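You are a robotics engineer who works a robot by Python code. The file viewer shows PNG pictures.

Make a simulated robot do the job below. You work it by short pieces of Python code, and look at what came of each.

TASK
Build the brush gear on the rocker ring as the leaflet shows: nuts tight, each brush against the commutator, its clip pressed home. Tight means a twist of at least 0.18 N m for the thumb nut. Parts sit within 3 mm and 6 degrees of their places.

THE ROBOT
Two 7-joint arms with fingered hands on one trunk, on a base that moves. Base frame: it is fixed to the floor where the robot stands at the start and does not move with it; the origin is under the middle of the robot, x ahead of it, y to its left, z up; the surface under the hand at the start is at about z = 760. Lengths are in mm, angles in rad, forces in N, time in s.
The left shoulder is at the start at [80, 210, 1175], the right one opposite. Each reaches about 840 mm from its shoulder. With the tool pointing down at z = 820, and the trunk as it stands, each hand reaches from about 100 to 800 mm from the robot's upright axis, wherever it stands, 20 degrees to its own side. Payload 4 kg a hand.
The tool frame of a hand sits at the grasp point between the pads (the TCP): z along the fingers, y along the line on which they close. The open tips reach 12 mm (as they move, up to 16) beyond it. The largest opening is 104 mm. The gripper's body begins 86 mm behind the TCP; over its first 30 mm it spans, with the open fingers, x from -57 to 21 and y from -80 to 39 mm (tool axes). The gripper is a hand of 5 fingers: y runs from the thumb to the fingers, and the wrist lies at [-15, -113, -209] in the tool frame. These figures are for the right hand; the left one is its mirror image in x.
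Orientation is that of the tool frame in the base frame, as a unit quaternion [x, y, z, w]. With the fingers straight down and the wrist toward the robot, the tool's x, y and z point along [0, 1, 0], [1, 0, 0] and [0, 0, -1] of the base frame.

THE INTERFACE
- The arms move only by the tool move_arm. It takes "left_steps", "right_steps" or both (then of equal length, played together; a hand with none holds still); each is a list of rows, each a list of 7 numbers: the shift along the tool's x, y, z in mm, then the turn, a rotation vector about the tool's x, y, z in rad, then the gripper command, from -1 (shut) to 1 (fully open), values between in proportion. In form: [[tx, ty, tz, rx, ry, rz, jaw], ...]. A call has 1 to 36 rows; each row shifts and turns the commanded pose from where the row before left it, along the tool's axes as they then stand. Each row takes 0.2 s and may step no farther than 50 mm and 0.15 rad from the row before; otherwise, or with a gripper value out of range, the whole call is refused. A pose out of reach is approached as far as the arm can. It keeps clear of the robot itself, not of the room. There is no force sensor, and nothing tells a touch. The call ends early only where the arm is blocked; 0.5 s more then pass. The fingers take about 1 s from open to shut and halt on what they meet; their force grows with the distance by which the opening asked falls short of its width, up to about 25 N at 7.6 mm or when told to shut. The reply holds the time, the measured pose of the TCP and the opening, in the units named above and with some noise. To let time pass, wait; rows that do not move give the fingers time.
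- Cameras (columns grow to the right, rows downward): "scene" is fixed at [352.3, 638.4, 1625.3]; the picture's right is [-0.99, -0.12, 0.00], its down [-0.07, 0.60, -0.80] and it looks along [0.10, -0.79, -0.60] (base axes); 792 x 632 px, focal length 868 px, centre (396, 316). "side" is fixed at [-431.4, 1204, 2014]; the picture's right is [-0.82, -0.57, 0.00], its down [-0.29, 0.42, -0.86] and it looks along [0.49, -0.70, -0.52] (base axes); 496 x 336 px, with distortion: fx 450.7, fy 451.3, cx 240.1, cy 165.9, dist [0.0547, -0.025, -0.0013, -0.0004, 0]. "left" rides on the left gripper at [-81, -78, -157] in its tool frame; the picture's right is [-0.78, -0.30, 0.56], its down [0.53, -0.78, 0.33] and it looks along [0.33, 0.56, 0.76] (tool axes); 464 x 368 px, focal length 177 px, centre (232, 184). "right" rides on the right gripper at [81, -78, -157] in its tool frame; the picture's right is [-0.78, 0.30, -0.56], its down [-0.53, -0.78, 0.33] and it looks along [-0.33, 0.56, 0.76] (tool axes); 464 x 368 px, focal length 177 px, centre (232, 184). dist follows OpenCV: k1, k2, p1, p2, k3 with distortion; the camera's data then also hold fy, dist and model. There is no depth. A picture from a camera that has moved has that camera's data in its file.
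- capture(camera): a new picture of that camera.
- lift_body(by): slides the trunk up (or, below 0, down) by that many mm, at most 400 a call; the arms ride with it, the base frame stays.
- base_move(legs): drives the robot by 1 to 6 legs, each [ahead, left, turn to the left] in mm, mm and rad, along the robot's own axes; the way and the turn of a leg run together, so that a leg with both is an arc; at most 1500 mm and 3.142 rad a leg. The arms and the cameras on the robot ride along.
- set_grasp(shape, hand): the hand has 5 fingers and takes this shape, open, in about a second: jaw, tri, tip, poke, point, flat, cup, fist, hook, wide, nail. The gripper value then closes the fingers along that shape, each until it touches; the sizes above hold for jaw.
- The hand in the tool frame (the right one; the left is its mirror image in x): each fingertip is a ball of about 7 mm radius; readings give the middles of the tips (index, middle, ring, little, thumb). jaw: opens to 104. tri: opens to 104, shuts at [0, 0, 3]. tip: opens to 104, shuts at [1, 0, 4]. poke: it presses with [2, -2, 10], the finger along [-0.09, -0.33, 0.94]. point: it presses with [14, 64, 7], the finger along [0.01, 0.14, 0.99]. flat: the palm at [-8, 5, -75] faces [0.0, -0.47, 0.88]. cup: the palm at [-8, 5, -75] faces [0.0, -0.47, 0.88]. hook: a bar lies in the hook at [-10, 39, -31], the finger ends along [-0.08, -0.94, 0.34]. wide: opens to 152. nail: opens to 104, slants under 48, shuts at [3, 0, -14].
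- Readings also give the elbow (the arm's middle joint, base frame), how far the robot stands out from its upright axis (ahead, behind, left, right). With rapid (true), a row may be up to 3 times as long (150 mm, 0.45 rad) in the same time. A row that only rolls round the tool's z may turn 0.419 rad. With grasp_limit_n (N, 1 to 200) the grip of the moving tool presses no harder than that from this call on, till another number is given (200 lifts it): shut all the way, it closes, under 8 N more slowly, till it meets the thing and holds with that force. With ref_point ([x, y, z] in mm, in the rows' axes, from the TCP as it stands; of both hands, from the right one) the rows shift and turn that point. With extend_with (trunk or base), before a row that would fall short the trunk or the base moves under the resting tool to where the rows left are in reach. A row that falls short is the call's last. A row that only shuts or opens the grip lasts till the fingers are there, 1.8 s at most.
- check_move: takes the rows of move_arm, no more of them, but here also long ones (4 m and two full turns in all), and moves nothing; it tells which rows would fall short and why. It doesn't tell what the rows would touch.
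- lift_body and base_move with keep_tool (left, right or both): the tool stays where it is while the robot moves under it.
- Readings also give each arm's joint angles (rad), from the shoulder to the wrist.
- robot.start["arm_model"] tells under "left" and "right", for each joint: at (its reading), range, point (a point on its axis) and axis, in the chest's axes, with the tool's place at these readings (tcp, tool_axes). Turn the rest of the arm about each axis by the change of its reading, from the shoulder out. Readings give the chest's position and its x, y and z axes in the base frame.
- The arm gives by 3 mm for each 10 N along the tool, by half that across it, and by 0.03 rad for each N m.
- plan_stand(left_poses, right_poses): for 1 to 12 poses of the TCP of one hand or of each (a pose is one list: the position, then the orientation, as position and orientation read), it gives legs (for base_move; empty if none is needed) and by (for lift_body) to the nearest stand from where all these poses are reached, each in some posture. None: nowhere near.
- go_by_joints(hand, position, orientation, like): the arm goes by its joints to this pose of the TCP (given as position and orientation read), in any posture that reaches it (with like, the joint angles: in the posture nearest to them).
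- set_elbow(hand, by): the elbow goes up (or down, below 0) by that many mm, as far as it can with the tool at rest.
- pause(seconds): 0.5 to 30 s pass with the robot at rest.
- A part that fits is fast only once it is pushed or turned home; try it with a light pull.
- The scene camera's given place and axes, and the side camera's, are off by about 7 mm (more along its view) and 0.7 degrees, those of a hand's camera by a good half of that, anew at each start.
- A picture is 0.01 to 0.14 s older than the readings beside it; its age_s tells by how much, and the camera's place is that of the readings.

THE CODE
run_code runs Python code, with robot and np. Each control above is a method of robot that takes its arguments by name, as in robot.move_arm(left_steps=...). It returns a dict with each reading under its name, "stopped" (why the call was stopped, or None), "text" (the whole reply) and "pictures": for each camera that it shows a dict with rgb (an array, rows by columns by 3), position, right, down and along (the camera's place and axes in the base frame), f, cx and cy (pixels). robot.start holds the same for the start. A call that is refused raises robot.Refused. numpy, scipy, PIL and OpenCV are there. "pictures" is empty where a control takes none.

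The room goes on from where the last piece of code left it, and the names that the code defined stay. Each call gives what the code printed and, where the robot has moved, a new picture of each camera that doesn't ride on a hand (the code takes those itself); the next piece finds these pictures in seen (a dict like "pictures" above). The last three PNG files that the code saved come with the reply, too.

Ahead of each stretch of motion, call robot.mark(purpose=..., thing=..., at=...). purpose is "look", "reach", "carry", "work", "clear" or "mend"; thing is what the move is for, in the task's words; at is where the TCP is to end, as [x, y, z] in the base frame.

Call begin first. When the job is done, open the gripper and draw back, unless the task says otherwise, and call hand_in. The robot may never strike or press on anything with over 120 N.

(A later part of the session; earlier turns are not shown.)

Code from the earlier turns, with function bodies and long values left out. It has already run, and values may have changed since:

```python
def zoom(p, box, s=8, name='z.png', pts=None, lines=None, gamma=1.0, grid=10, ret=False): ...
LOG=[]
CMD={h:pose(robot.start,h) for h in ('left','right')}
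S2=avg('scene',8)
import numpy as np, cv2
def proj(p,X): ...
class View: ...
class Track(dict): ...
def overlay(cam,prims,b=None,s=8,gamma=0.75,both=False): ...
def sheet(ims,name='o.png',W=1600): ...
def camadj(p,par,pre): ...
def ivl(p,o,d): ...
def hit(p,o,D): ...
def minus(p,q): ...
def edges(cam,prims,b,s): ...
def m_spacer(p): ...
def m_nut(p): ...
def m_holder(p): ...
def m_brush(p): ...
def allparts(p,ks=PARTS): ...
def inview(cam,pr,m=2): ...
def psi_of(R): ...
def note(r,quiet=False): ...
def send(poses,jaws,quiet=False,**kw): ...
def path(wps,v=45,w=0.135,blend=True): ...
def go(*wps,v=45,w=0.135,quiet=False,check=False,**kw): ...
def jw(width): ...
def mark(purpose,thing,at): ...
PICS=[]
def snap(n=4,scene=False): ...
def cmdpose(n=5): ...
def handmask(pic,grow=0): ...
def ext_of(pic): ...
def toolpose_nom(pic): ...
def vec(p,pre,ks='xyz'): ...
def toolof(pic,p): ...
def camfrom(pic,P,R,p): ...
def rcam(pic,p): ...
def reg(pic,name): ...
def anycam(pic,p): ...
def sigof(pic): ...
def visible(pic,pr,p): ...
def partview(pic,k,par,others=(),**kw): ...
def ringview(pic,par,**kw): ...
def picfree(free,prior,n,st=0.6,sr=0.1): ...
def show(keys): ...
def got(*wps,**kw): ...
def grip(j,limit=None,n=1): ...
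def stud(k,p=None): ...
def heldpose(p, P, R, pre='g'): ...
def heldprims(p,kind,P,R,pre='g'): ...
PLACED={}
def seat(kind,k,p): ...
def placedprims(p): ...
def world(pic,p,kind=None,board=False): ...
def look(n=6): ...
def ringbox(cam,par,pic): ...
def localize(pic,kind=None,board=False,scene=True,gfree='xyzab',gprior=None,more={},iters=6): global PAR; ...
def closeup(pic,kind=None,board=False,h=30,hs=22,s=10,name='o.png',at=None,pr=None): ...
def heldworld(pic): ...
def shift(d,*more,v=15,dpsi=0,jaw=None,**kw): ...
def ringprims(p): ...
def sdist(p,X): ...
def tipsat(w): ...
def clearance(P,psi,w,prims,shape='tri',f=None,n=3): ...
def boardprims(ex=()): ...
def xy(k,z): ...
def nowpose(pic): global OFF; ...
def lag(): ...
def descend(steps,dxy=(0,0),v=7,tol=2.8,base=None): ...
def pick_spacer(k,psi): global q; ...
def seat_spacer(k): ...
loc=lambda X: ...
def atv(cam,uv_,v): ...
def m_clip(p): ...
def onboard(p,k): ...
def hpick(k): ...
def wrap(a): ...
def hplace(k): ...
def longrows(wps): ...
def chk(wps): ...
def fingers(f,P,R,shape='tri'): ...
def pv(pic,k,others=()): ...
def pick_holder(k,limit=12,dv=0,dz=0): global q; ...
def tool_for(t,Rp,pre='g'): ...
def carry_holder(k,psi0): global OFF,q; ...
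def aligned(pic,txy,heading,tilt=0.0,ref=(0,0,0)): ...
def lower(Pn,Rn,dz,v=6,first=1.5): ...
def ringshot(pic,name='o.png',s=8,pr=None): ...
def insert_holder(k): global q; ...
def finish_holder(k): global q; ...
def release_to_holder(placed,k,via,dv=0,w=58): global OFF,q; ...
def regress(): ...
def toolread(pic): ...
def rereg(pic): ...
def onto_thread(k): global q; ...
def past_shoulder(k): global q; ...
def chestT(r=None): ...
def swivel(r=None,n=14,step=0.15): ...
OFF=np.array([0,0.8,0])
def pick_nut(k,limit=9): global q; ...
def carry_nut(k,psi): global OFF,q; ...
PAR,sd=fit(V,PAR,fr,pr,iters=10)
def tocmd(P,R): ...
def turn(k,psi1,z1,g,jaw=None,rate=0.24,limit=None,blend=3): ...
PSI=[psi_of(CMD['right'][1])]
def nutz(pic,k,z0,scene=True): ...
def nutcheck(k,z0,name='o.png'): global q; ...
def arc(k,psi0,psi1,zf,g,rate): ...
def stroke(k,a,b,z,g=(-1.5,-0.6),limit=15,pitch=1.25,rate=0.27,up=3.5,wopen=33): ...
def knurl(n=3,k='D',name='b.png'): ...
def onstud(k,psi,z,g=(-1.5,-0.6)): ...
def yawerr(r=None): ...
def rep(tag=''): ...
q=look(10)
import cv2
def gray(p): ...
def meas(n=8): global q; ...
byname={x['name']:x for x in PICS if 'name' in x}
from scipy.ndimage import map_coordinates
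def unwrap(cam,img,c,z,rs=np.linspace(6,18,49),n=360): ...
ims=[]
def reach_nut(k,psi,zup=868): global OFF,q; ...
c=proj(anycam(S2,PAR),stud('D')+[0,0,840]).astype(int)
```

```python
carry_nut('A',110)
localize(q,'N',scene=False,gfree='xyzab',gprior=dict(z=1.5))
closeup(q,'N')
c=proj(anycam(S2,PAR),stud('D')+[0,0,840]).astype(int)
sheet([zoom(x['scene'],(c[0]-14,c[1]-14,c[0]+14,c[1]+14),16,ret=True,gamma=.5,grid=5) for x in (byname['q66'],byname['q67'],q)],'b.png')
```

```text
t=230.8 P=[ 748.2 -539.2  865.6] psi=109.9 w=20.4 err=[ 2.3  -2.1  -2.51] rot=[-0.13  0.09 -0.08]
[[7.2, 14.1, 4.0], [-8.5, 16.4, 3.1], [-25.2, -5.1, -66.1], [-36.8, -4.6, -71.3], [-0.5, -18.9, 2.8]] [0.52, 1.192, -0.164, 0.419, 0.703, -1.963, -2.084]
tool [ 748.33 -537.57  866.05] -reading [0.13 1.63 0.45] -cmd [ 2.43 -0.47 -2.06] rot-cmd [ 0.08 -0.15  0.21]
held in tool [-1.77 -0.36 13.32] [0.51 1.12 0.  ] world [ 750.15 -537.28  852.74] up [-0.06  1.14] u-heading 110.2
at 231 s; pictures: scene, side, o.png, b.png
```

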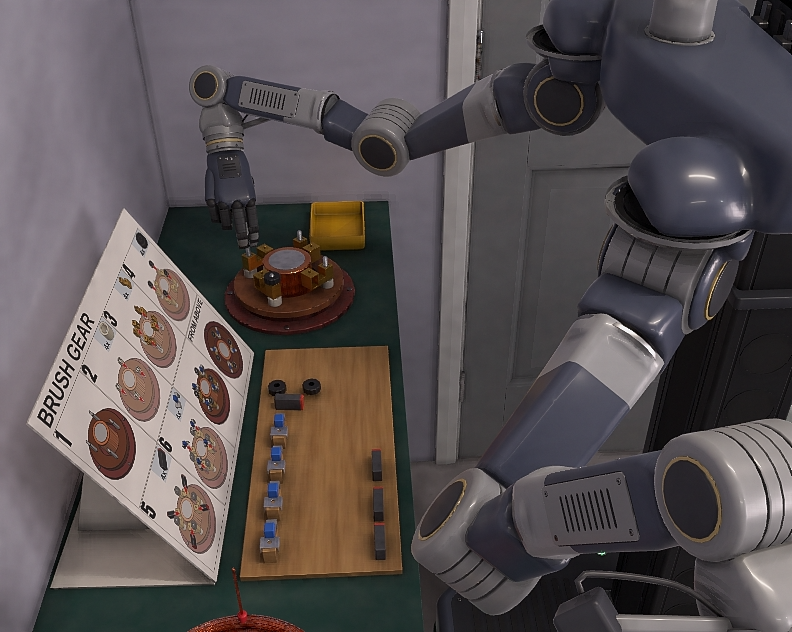

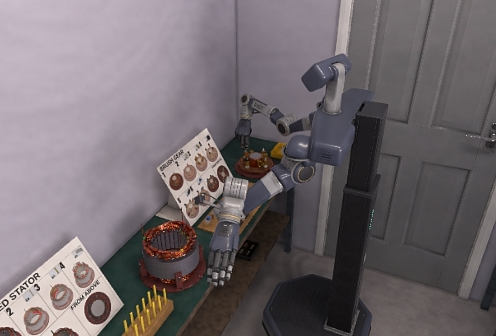

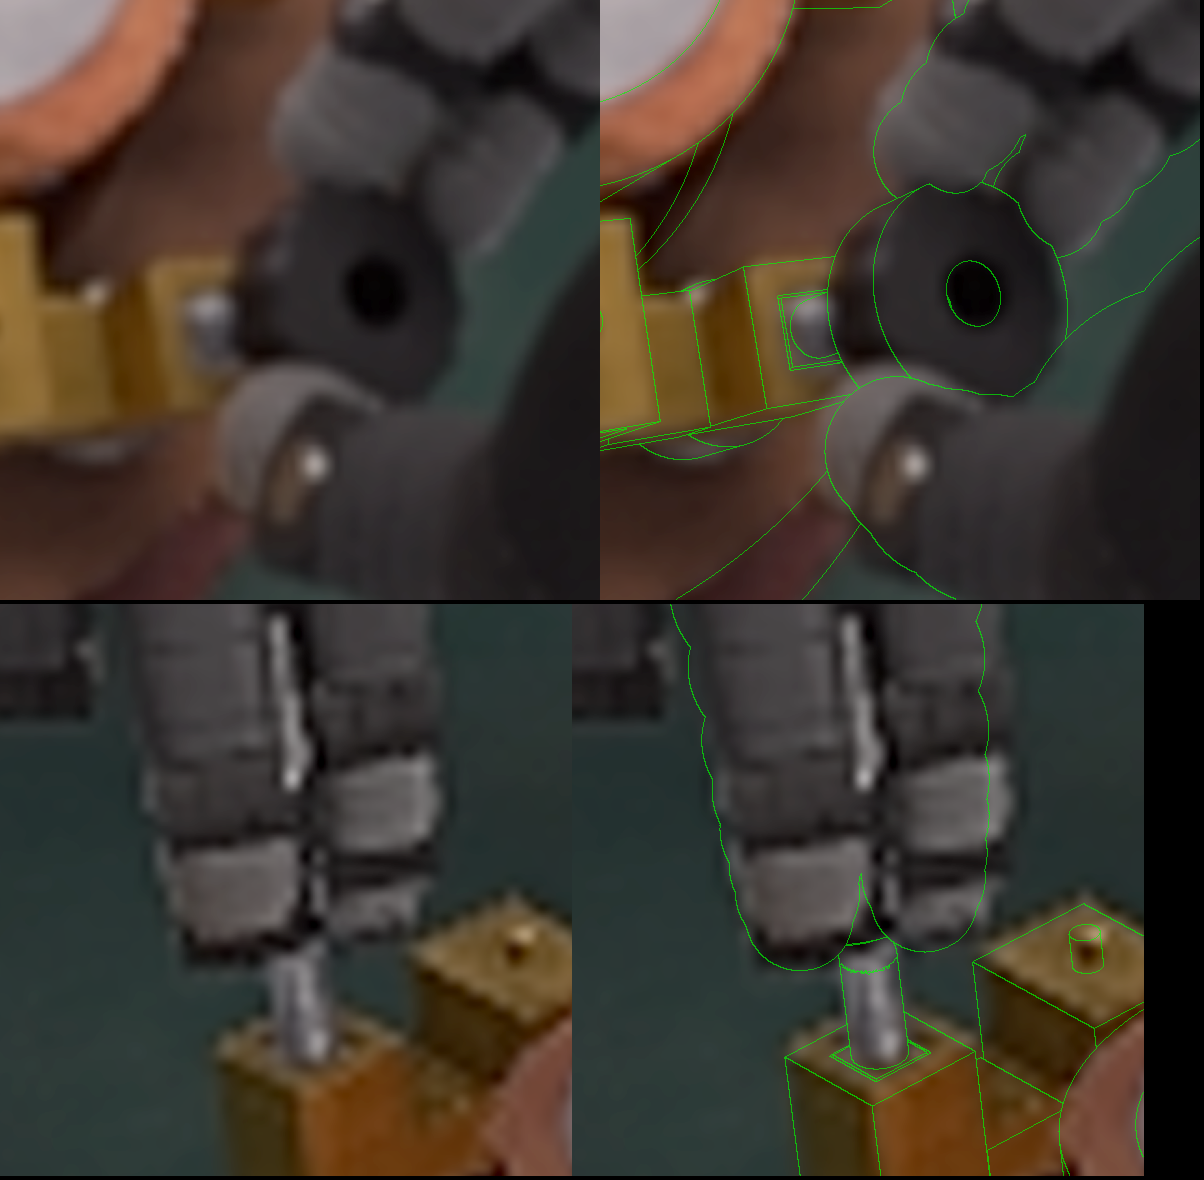

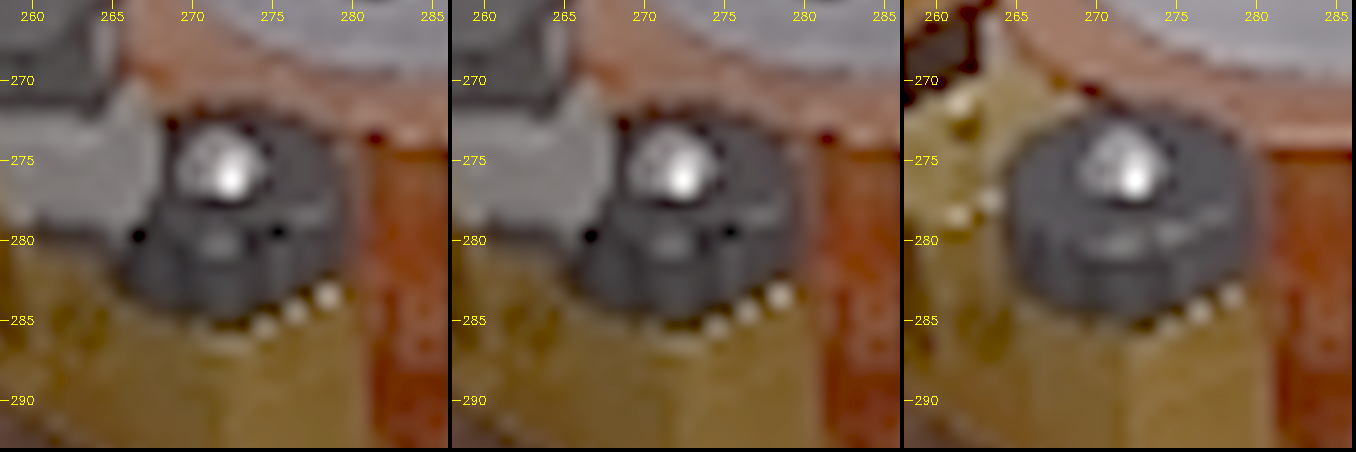

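```python
Pc,Rc,z=aligned(q,stud('A'),None); d=Pc-CMD['right'][0]; print(d,z)
l0=lag()[2]
shift([d[0],d[1],-0.5],[0,0,-3],[0,0,-3.5],v=4)
q=look(6); localize(q,'N',scene=False,gfree='xyzab',gprior=dict(z=1.5)); print(lag()[2]-l0)
closeup(q,'N')
```

```text
[-2.14  1.22  0.  ] 852.7408616891561
t=232.5 P=[ 744.8 -537.3  858.3] psi=110.4 w=20.6 err=[ 1.03 -1.43 -2.81] rot=[-0.13  0.09  0.39]
tool [ 745.84 -535.6   858.79] -reading [1.04 1.7  0.49] -cmd [ 2.08  0.27 -2.32] rot-cmd [-0.01 -0.19  0.62]
held in tool [-1.79 -0.55 13.26] [0.63 1.18 0.  ] world [ 747.76 -535.49  845.53] up [-0.01  1.33] u-heading 110.6
-0.3000000000000682
at 232 s; pictures: scene, side, o.png
```

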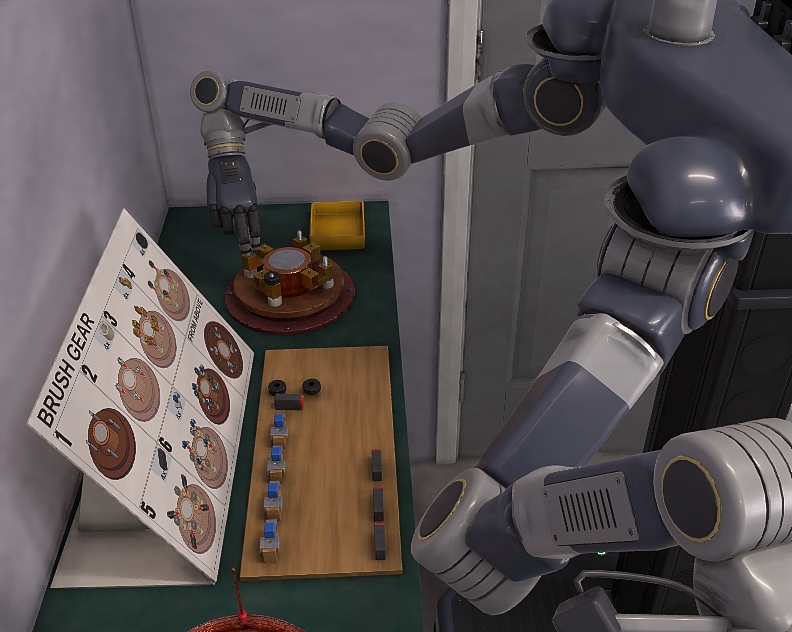

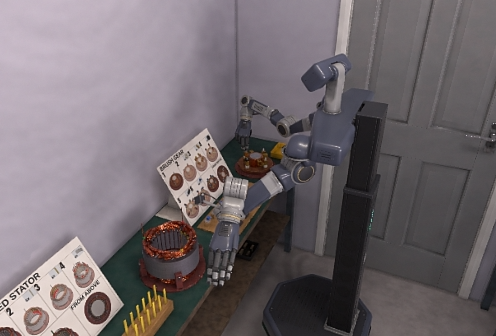

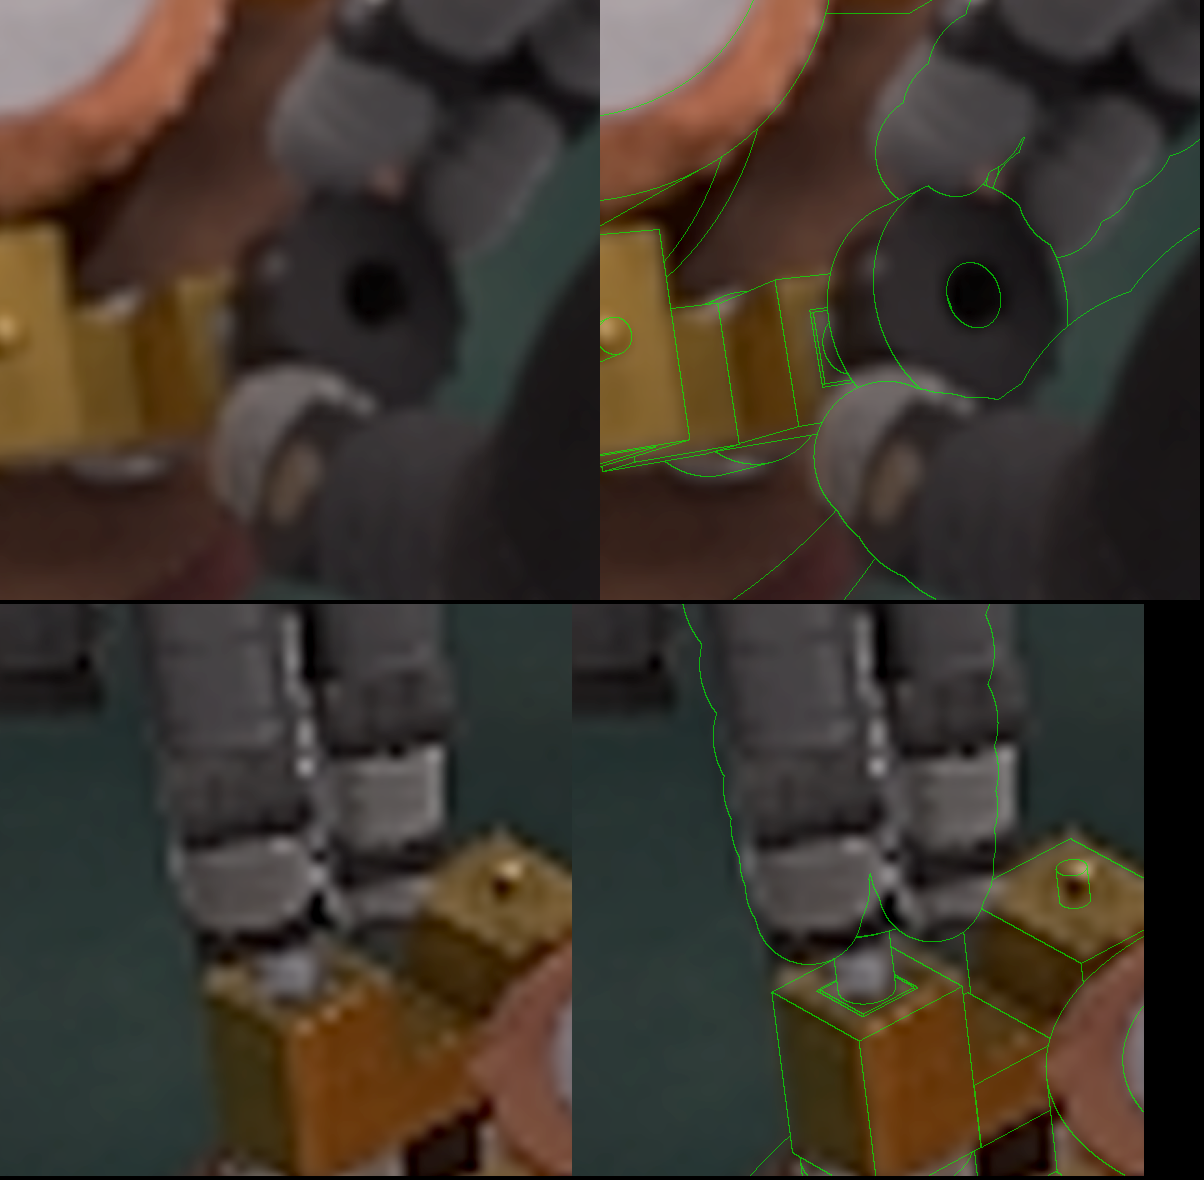

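```python
shift([0,0,-5],[0,0,-3.3],v=5); print(lag()[2]-l0)
mark('work','thumb nut',stud('A')+[0,0,850])
PSI[0]=110; print(CMD['right'][0], onstud('A',110,0))
r=turn('A',-120,851.6,g=(-1.5,-0.6),limit=12); print(r['right_fingertips'],r['right_joint angles'],r['right_elbow'])
z=nutcheck('A',837.5)
```

```text
t=233.1 P=[ 745.4 -538.1  851.1] psi=110.4 w=20.0 err=[ 1.63 -2.23 -1.71] rot=[-0.13  0.09  0.39]
0.7999999999999545
[ 743.77 -535.87  852.81] [ 745.31 -537.77    0.  ]
t=237.3 P=[ 749.9 -539.7  850.5] psi=-120.0 w=19.6 err=[ 0.32 -0.08 -1.1 ] rot=[-0.36 -0.02 -0.02]
[[8.5, 13.2, 3.0], [-8.8, 15.9, 3.8], [-25.2, -5.1, -66.1], [-36.8, -4.6, -71.3], [1.6, -18.7, 3.0]] [0.035, 1.011, 0.225, 0.712, -0.808, -1.981, 1.906] [499.4, -425.6, 1001.6]
tool [ 749.44 -537.67  850.71] -reading [-0.46  2.03  0.21] -cmd [-0.13  1.94 -0.89] rot-cmd [-0.26  0.17 -0.02]
nut z [838.0, 838.07]
at 237 s; pictures: scene, side, o.png
```

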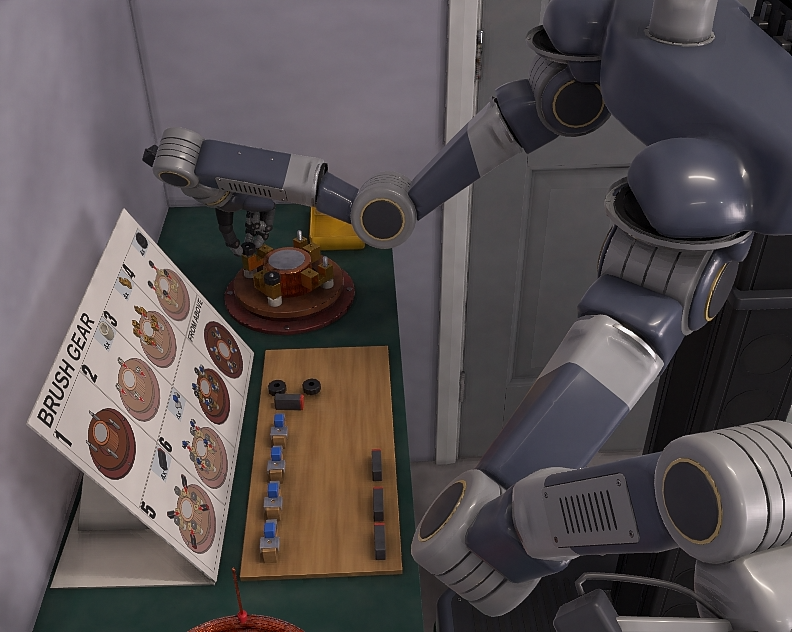

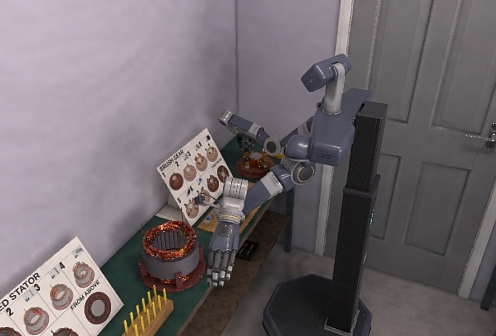

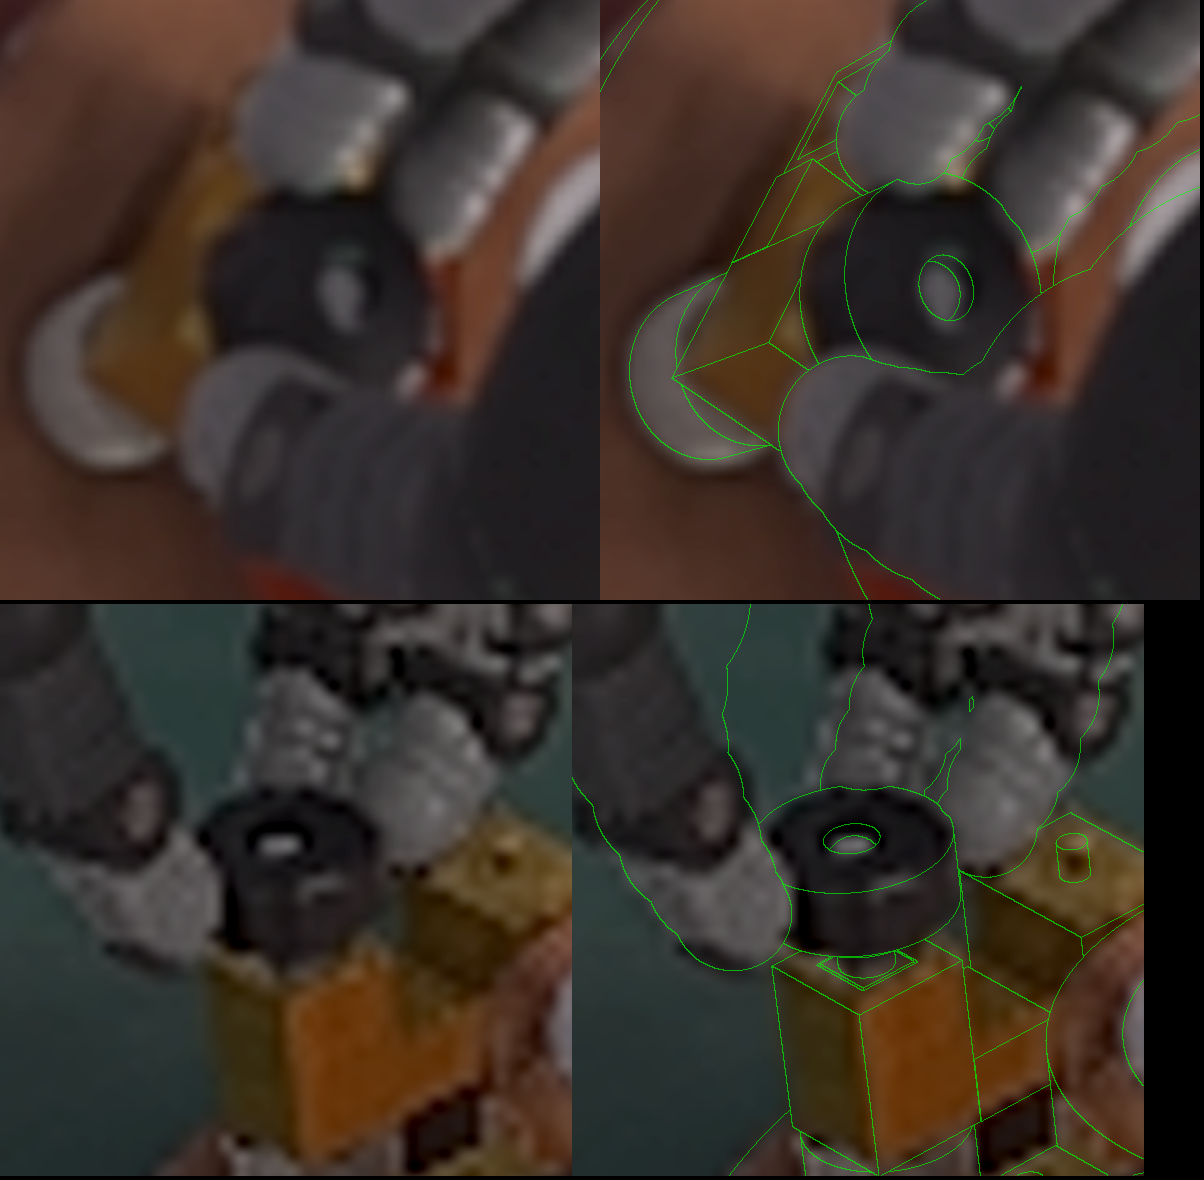

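```python
ZN=[z]
for i in range(2):
    r=stroke('A',110,-120,ZN[-1][1]+12.8,limit=14); ZN.append(nutcheck('A',ZN[-1][1]-0.8))
keep=PLACED.pop(('N','D'))
print([(n,nutz(byname[n],'D',836)) for n in ('q57','q58','q61','q62','q63','q64')])
PLACED[('N','D')]=keep
```

```text
t=245.5 P=[ 751.1 -539.6  847.5] psi=-119.8 w=18.9 err=[ 1.52  0.02 -2.07] rot=[-0.34 -0.38  0.2 ]
[[8.0, 12.4, 3.9], [-8.8, 17.1, 2.4], [-24.4, -5.5, -64.9], [-37.1, -6.0, -70.8], [-0.4, -17.7, 3.1]] [0.03, 1.005, 0.241, 0.717, -0.82, -1.967, 1.906]
tool [ 750.81 -538.32  847.45] -reading [-0.29  1.28 -0.05] -cmd [ 1.23  1.29 -2.12] rot-cmd [-0.21 -0.16  0.19]
nut z [837.53, 837.4]
t=253.8 P=[ 751.8 -541.2  846.8] psi=-119.8 w=17.9 err=[ 2.22 -1.58 -2.1 ] rot=[-0.32 -0.75  0.2 ]
[[7.3, 11.2, 3.6], [-8.3, 16.2, 4.3], [-24.9, -3.8, -64.8], [-37.9, -6.1, -69.6], [1.4, -18.7, 3.4]] [0.035, 0.997, 0.229, 0.731, -0.806, -1.969, 1.908]
tool [ 750.8  -538.87  846.29] -reading [-1.    2.33 -0.51] -cmd [ 1.23  0.74 -2.61] rot-cmd [-0.19 -0.6   0.16]
nut z [836.52, 836.64]
[('q57', [837.79, 838.39]), ('q58', [837.57, 837.77]), ('q61', [837.27, 836.95]), ('q62', [836.48, 835.89]), ('q63', [834.43, 835.39]), ('q64', [832.41, 836.03])]
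at 254 s; pictures: scene, side, o.png
```

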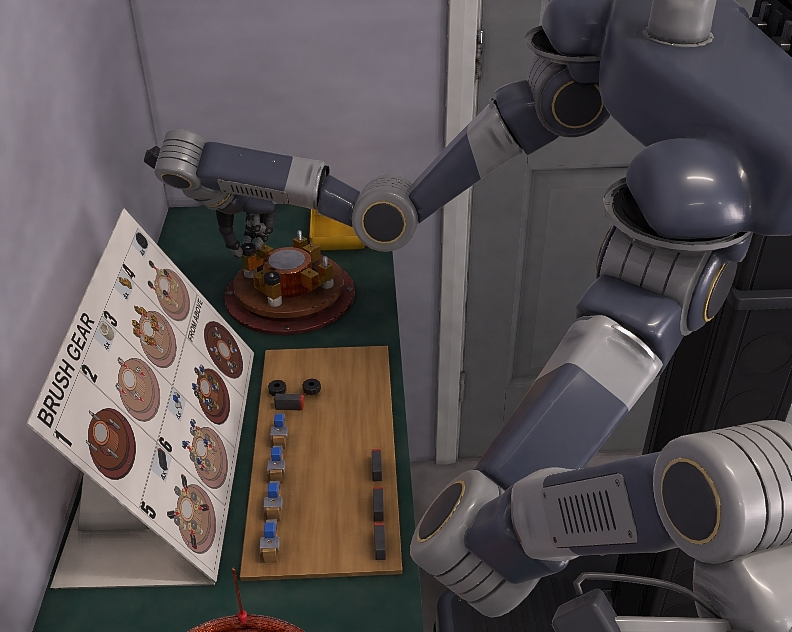

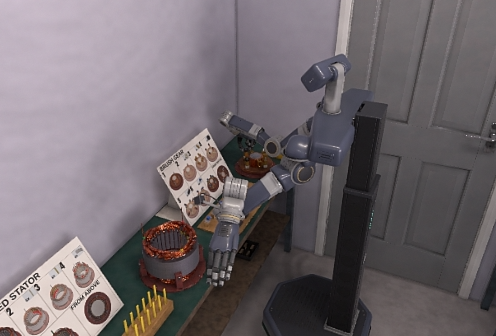

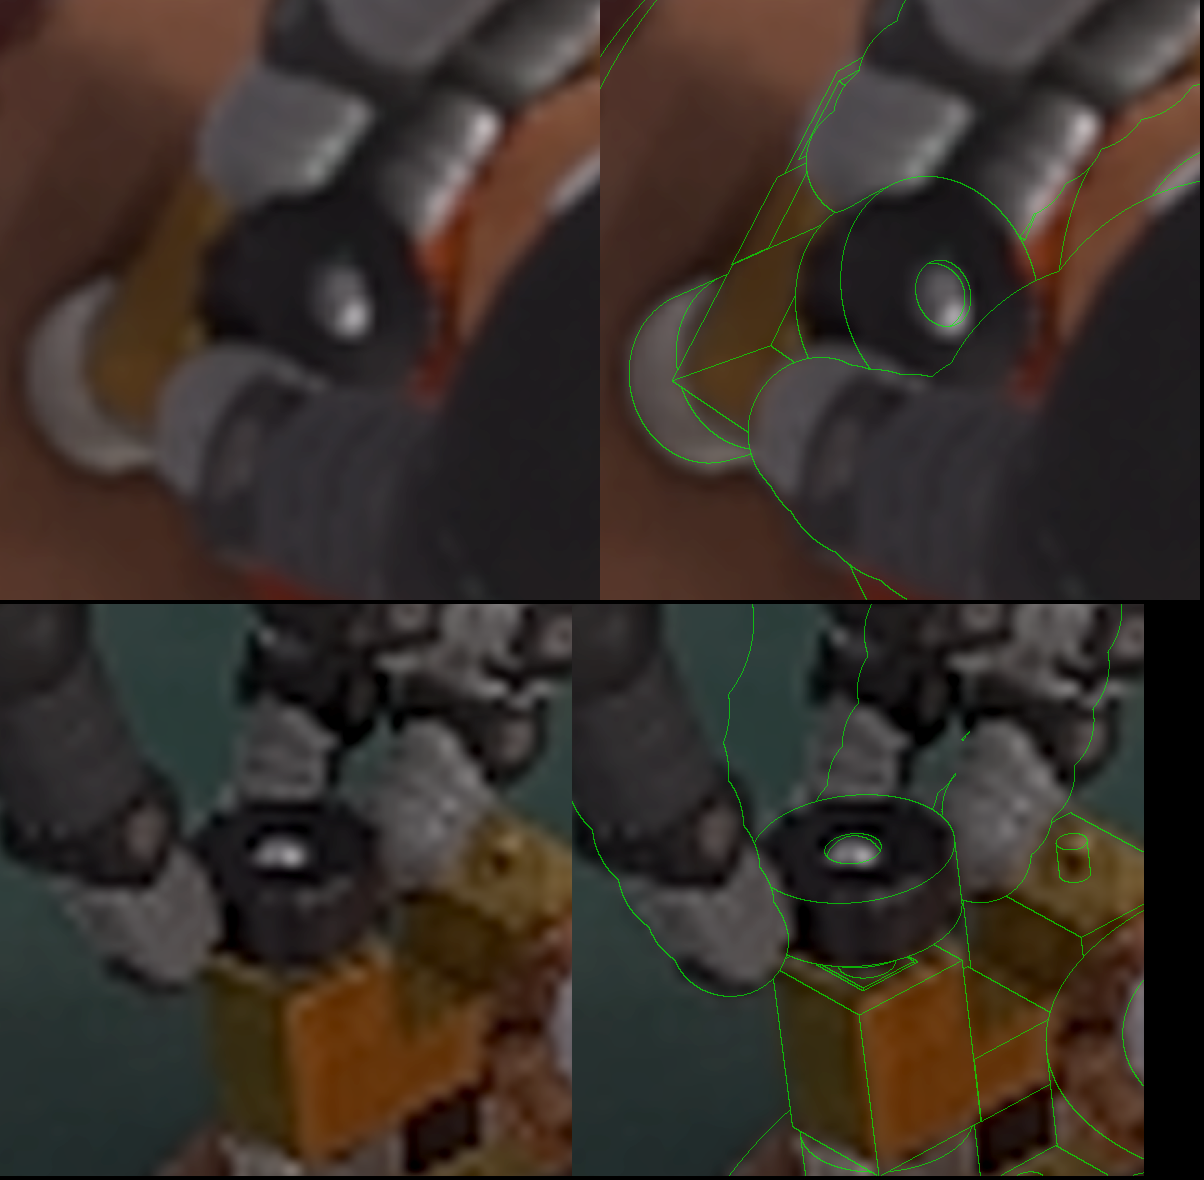

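```python
def intool(k):
    P,R=toolof(q,PAR); return np.round((R.T@(stud(k)+[0,0,P[2]-4]-P))[:2],1)
for i in range(2):
    r=stroke('A',110,-120,ZN[-1][1]+13.4,g=(-0.5,-0.7),limit=14); ZN.append(nutcheck('A',ZN[-1][1]-0.8)); print(intool('A'))
    if r['right_width']<15.5: break
```

```text
t=262.0 P=[ 748.2 -539.6  846.5] psi=-119.4 w=17.5 err=[-0.46 -0.4  -2.24] rot=[-0.45 -0.35  0.57]
[[9.2, 13.8, 4.9], [-9.6, 15.7, 4.7], [-24.7, -4.7, -65.0], [-37.0, -5.6, -70.1], [1.4, -18.7, 3.4]] [0.031, 0.988, 0.218, 0.744, -0.801, -1.976, 1.901]
tool [ 748.61 -537.11  845.83] -reading [ 0.41  2.49 -0.67] -cmd [-0.05  2.1  -2.91] rot-cmd [-0.24 -0.36  0.56]
nut z [835.55, 835.62]
[-1.1 -0.6]
t=270.2 P=[ 750.7 -540.2  844.5] psi=-119.5 w=17.6 err=[ 2.04 -1.   -3.22] rot=[-0.26 -0.52  0.45]
[[7.6, 13.0, 4.2], [-8.4, 18.0, 3.2], [-24.7, -3.7, -65.0], [-37.3, -6.0, -70.1], [0.3, -18.1, 2.9]] [0.037, 0.991, 0.215, 0.73, -0.792, -1.967, 1.909]
tool [ 750.37 -537.8   843.95] -reading [-0.33  2.4  -0.55] -cmd [ 1.71  1.41 -3.77] rot-cmd [-0.08 -0.41  0.43]
nut z [834.96, 834.38]
[-2.9 -0.3]
at 270 s; pictures: scene, side, o.png
```

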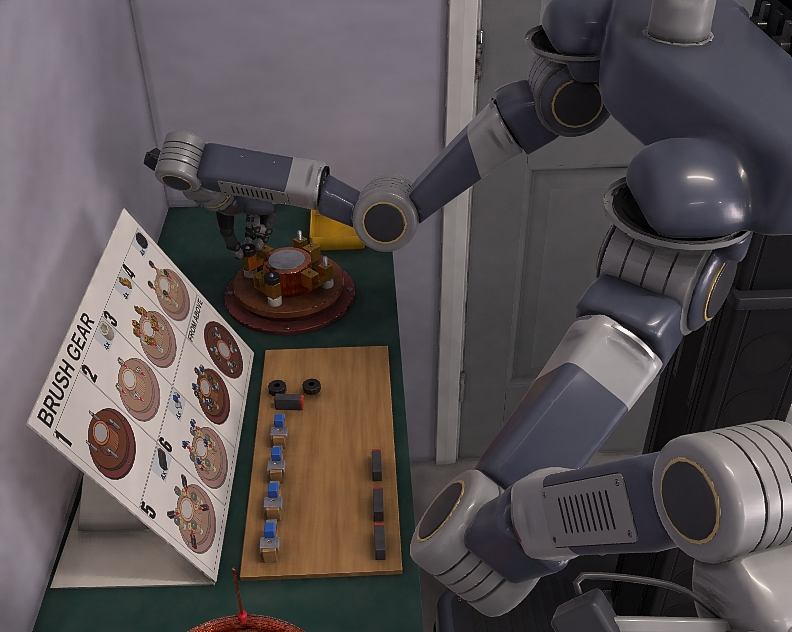

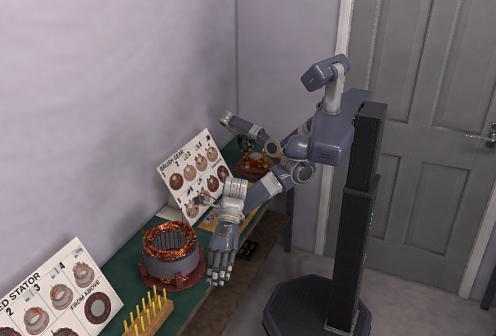

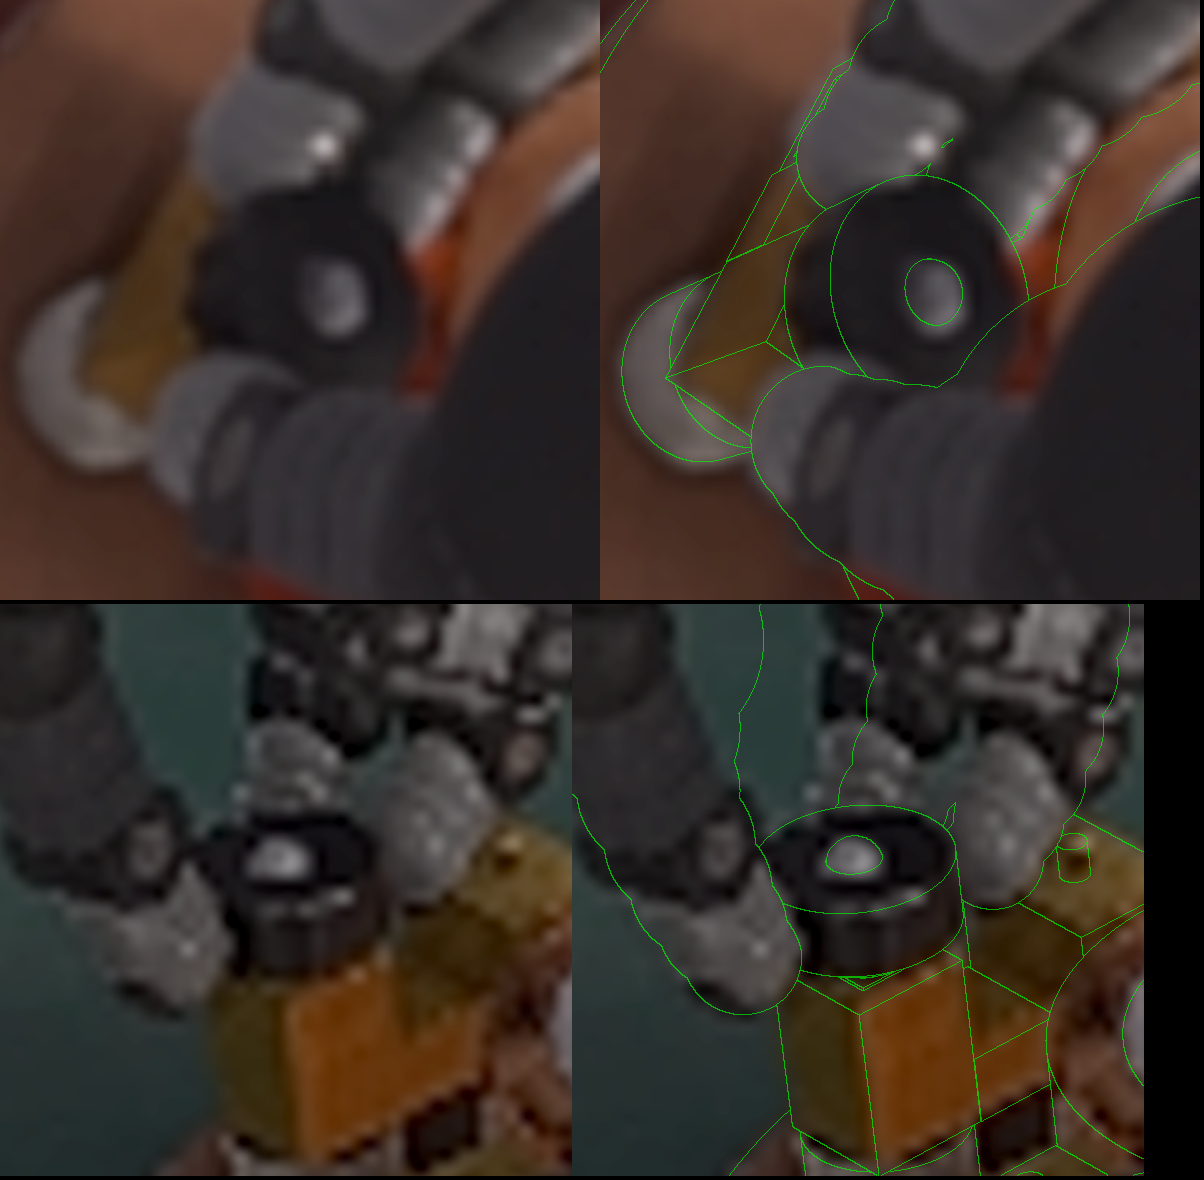

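```python
def regrip(k,a,z,g=(-0.5,-0.7),limit=18,up=3.0,wopen=33,first=0):
    P0,R0_=CMD['right']; jo=jw(wopen)
    back=arc(k,PSI[0],a,lambda t,last:z+(0 if last else up),g,0.36)
    fw=arc(k,a,a-first,lambda t,last:z-1.25*first/360*t,g,0.27) if first else []
    ps=[(P0,R0_)]+back+[back[-1]]+fw; js=[jo]*(1+len(back))+[-1]*(1+len(fw))
    r=send(ps,js,quiet=True,grasp_limit_n=limit); PSI[0]=a-first; rep(); return r
def snug(k,z,end,step=22,g=(-0.5,-0.7),thr=-2.0):
    while PSI[0]-step>=end:
        p=PSI[0]-step; go((onstud(k,p,z,g),p,None),quiet=True); PSI[0]=p; rep()
        r=LOG[-1]; f=r['right_fingertips']
        if f[4][0]<thr or r['right_width']<15.8 or yawerr()[2]>0.85: return True
    return False
regrip('A',110,847.6,first=22)
hit=snug('A',847.3,-120); print(hit)
ZN.append(nutcheck('A',834)); print(intool('A'))
```

```text
psi 88.0 rot err [0.12 0.34 0.28] lag [-3.  -3.2 -4.6] w 20.3 tips [[7.6, 13.9, 2.8], [-9.4, 17.9, 3.6], [0.8, -16.4, 1.6]] j [0.569, 0.991, -0.094, 0.71, 0.723, -1.862, -1.738]
 psi 66.0 rot err [-0.22  0.05  0.46] lag [-3.  -2.1 -4.6] w 20.3 tips [[7.6, 13.9, 2.8], [-9.0, 17.7, 2.9], [0.1, -15.8, 1.9]] j [0.583, 0.824, -0.052, 1.002, 0.698, -1.749, -1.384]
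 psi 44.0 rot err [0.04 0.11 0.46] lag [-2.  -0.6 -3.6] w 20.2 tips [[7.6, 13.9, 2.8], [-9.0, 17.7, 2.9], [-0.5, -15.6, 2.7]] j [0.55, 0.682, -0.005, 1.239, 0.59, -1.618, -1.031]
 psi 22.0 rot err [ 0.41 -0.    0.33] lag [-2.6  1.8 -5.5] w 19.0 tips [[9.1, 13.2, 3.5], [-8.8, 18.6, 3.0], [-0.8, -16.1, 1.2]] j [0.483, 0.565, 0.017, 1.422, 0.41, -1.484, -0.649]
 psi 0.0 rot err [ 0.41 -0.24  0.49] lag [-2.7  1.3 -3.8] w 18.6 tips [[9.1, 13.2, 3.5], [-8.0, 19.2, 3.4], [-1.1, -16.0, 2.6]] j [0.393, 0.496, 0.021, 1.531, 0.155, -1.396, -0.229]
 psi -22.0 rot err [ 0.48 -0.09  0.56] lag [ 0.4  2.4 -4.2] w 19.2 tips [[9.1, 13.2, 3.5], [-7.7, 18.5, 2.8], [0.7, -16.5, 1.9]] j [0.283, 0.485, 0.016, 1.55, -0.147, -1.403, 0.225]
 psi -44.0 rot err [ 0.19 -0.17  0.77] lag [-1.5  2.9 -5.6] w 19.2 tips [[9.1, 13.2, 3.5], [-7.7, 18.5, 2.8], [0.7, -16.5, 1.9]] j [0.178, 0.529, 0.014, 1.482, -0.417, -1.501, 0.653]
 psi -66.0 rot err [-0.04 -0.36  0.6 ] lag [ 0.6  1.8 -4.7] w 19.8 tips [[9.1, 13.2, 3.5], [-7.7, 18.5, 2.8], [0.0, -17.2, 1.8]] j [0.098, 0.625, 0.033, 1.335, -0.609, -1.651, 1.038]
 psi -88.0 rot err [-0.22 -0.69  0.64] lag [ 1.9  1.5 -4.2] w 19.3 tips [[9.1, 13.2, 3.5], [-7.7, 18.5, 2.8], [0.0, -17.2, 1.8]] j [0.045, 0.756, 0.08, 1.122, -0.726, -1.803, 1.393]
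 psi -110.0 rot err [ 0.09 -0.83  0.66] lag [ 2.5  0.7 -4.1] w 19.4 tips [[9.1, 13.2, 3.5], [-7.5, 18.0, 3.0], [0.0, -17.2, 1.8]] j [0.033, 0.908, 0.162, 0.869, -0.775, -1.923, 1.742]
False
Traceback (most recent call last):
  File "code93", line 16, in <module>
    ZN.append(nutcheck('A',834)); print(intool('A'))
              ~~~~~~~~^^^^^^^^^
  File "code68", line 17, in nutcheck
    q=look(8); P,R=localize(q); z=nutz(q,k,z0); print('nut z',z)
                   ~~~~~~~~^^^
  File "code22", line 13, in localize
    PAR,sd=fit(V,PAR,fr,pr,iters=iters)
           ~~~^^^^^^^^^^^^^^^^^^^^^^^^^
TypeError: 'bool' object is not callable
at 284 s; pictures: scene, side
```

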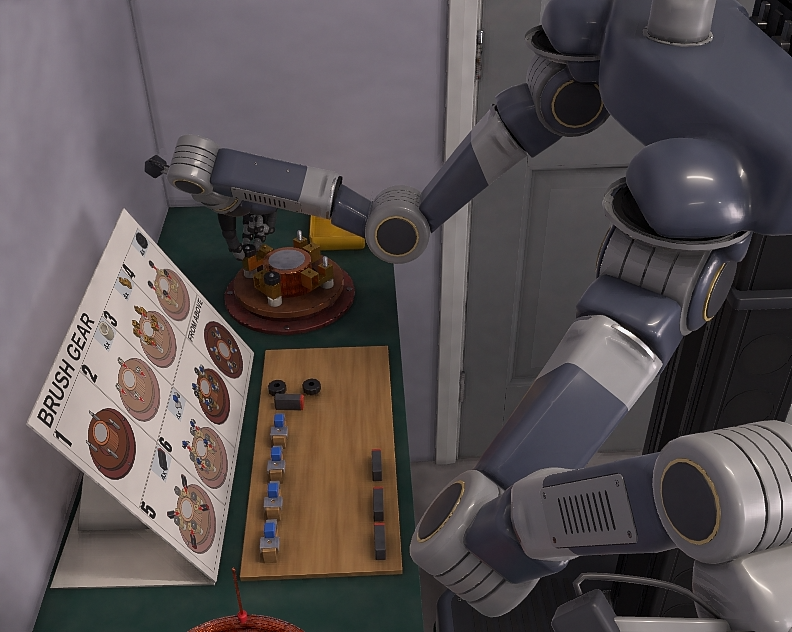

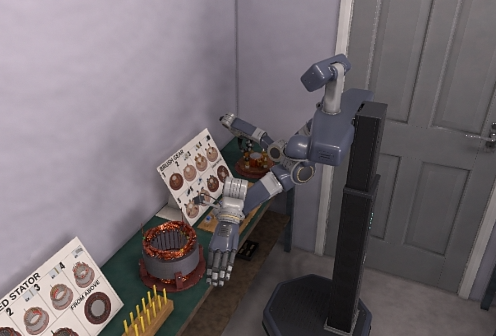

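```python
import linecache,re
found=[]
for name,ent in list(linecache.cache.items()):
    if name.startswith('code') and len(ent)>2:
        src=''.join(ent[2])
        m=re.search(r'^def hit\(.*?(?=^\S)',src+'\nX',re.S|re.M)
        if m: found.append((int(name[4:]),m.group(0)))
found.sort(); print([f[0] for f in found]); print(found[-1][1] if found else None)
if found:
    exec(found[-1][1],globals())
    ZN.append(nutcheck('A',834)); print(intool('A'))
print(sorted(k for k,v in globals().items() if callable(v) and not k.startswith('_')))
```

```text
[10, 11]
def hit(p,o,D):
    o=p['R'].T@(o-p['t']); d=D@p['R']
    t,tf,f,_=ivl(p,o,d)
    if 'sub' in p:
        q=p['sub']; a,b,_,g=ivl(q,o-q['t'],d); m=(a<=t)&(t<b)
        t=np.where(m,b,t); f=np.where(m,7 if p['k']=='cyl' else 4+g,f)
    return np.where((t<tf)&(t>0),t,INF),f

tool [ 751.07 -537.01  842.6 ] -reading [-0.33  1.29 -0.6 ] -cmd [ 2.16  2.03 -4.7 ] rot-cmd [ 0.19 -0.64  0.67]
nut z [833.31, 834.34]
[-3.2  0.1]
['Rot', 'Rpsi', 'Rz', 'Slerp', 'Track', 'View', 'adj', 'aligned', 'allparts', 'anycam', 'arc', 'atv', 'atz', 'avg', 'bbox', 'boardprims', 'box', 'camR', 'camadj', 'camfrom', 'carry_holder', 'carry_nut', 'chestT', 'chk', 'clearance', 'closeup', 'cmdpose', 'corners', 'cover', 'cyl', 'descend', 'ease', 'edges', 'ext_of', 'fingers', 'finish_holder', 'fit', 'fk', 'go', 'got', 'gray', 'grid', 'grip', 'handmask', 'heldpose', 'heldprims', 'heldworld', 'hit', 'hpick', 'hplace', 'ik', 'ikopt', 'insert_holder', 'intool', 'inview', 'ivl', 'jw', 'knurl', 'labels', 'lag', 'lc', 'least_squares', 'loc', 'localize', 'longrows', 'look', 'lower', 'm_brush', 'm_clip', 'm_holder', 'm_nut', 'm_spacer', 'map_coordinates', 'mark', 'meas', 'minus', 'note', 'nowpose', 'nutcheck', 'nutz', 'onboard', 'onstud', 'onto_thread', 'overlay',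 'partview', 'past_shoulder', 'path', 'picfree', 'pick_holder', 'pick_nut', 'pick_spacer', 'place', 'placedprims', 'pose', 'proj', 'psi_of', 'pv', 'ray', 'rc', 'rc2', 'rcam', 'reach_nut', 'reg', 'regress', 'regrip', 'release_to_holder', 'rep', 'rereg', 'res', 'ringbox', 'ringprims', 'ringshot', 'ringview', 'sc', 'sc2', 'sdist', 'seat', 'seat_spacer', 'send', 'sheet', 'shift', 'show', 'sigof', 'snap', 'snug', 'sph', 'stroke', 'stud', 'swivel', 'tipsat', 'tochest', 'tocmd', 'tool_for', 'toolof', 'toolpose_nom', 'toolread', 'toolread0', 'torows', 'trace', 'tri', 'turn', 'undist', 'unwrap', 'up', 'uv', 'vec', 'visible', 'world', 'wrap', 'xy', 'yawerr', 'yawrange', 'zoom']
at 284 s; pictures: o.png
```

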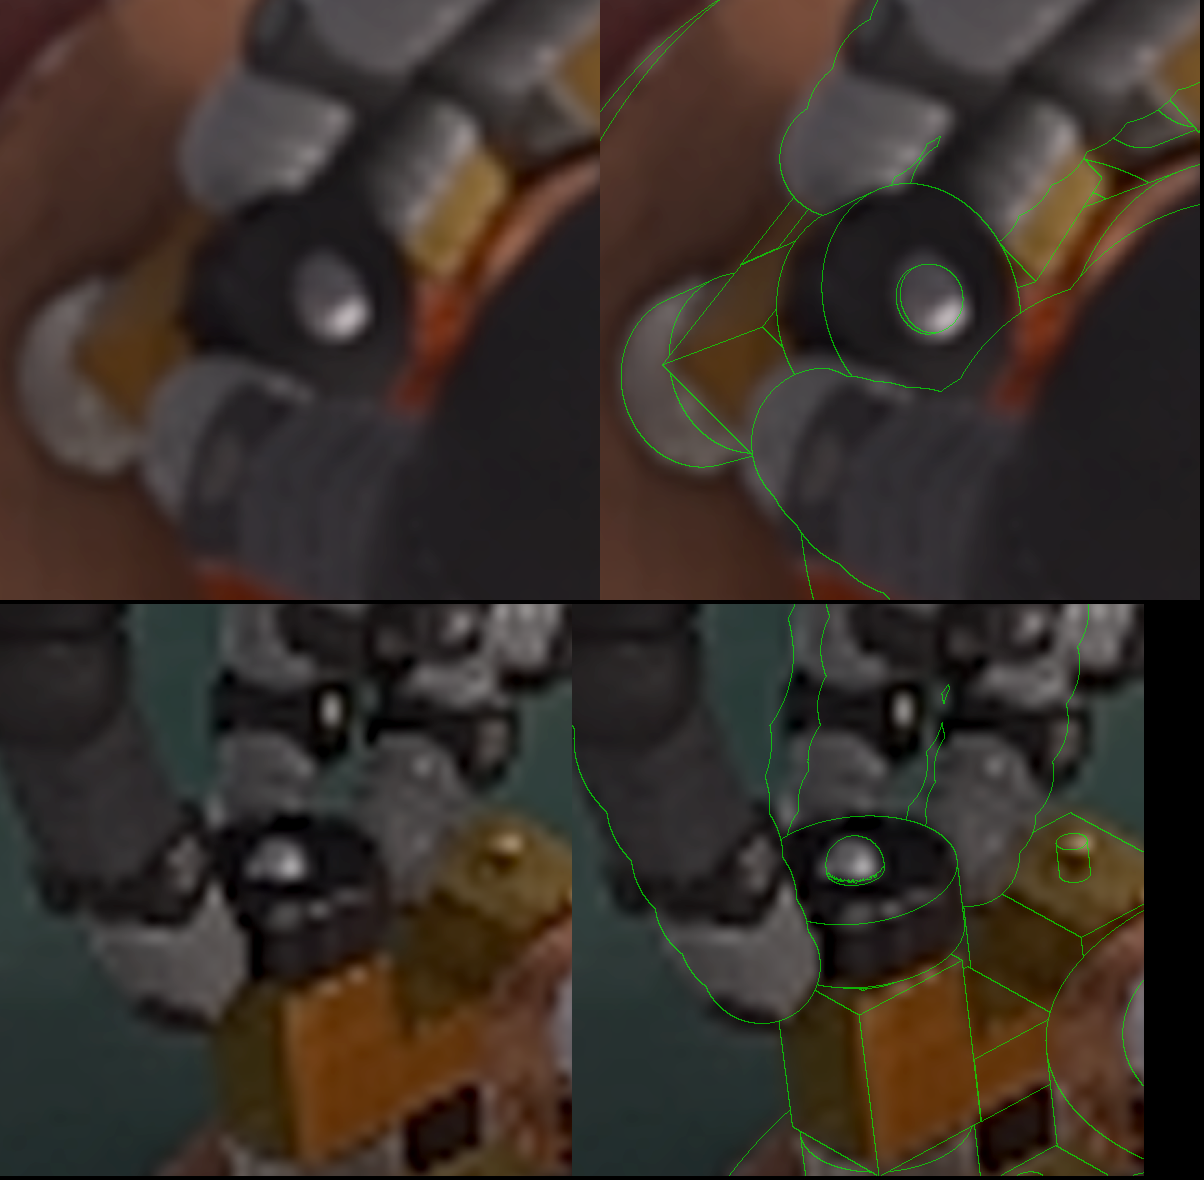

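```python
regrip('A',110,849.0,first=0)
firm=snug('A',848.7,-120); print(firm)
ZN.append(nutcheck('A',834)); print(intool('A'))
```

```text
psi 110.0 rot err [-0.02  0.11  0.51] lag [-0.8 -2.2 -3.9] w 16.9 tips [[8.6, 14.0, 3.8], [-9.8, 17.6, 4.0], [0.7, -18.2, 2.6]] j [0.527, 1.182, -0.222, 0.368, 0.744, -1.913, -2.122]
 psi 88.0 rot err [-0.11  0.23  0.51] lag [-2.3 -1.3 -3.5] w 16.4 tips [[9.0, 12.8, 4.1], [-8.7, 17.3, 4.5], [-1.4, -18.5, 3.3]] j [0.578, 0.993, -0.127, 0.717, 0.749, -1.861, -1.733]
 psi 66.0 rot err [-0.09  0.14  0.1 ] lag [-1.  -0.7 -5.1] w 15.7 tips [[9.6, 12.4, 4.1], [-8.0, 17.4, 4.6], [-0.2, -17.8, 3.1]] j [0.579, 0.829, -0.052, 1.002, 0.698, -1.749, -1.375]
True
tool [ 746.6  -536.04  844.57] -reading [0.7  0.96 0.97] -cmd [-0.34  0.24 -4.13] rot-cmd [-0.08 -0.01  0.46]
nut z [833.65, 834.49]
[-1.3  0.6]
at 292 s; pictures: scene, side, o.png
```

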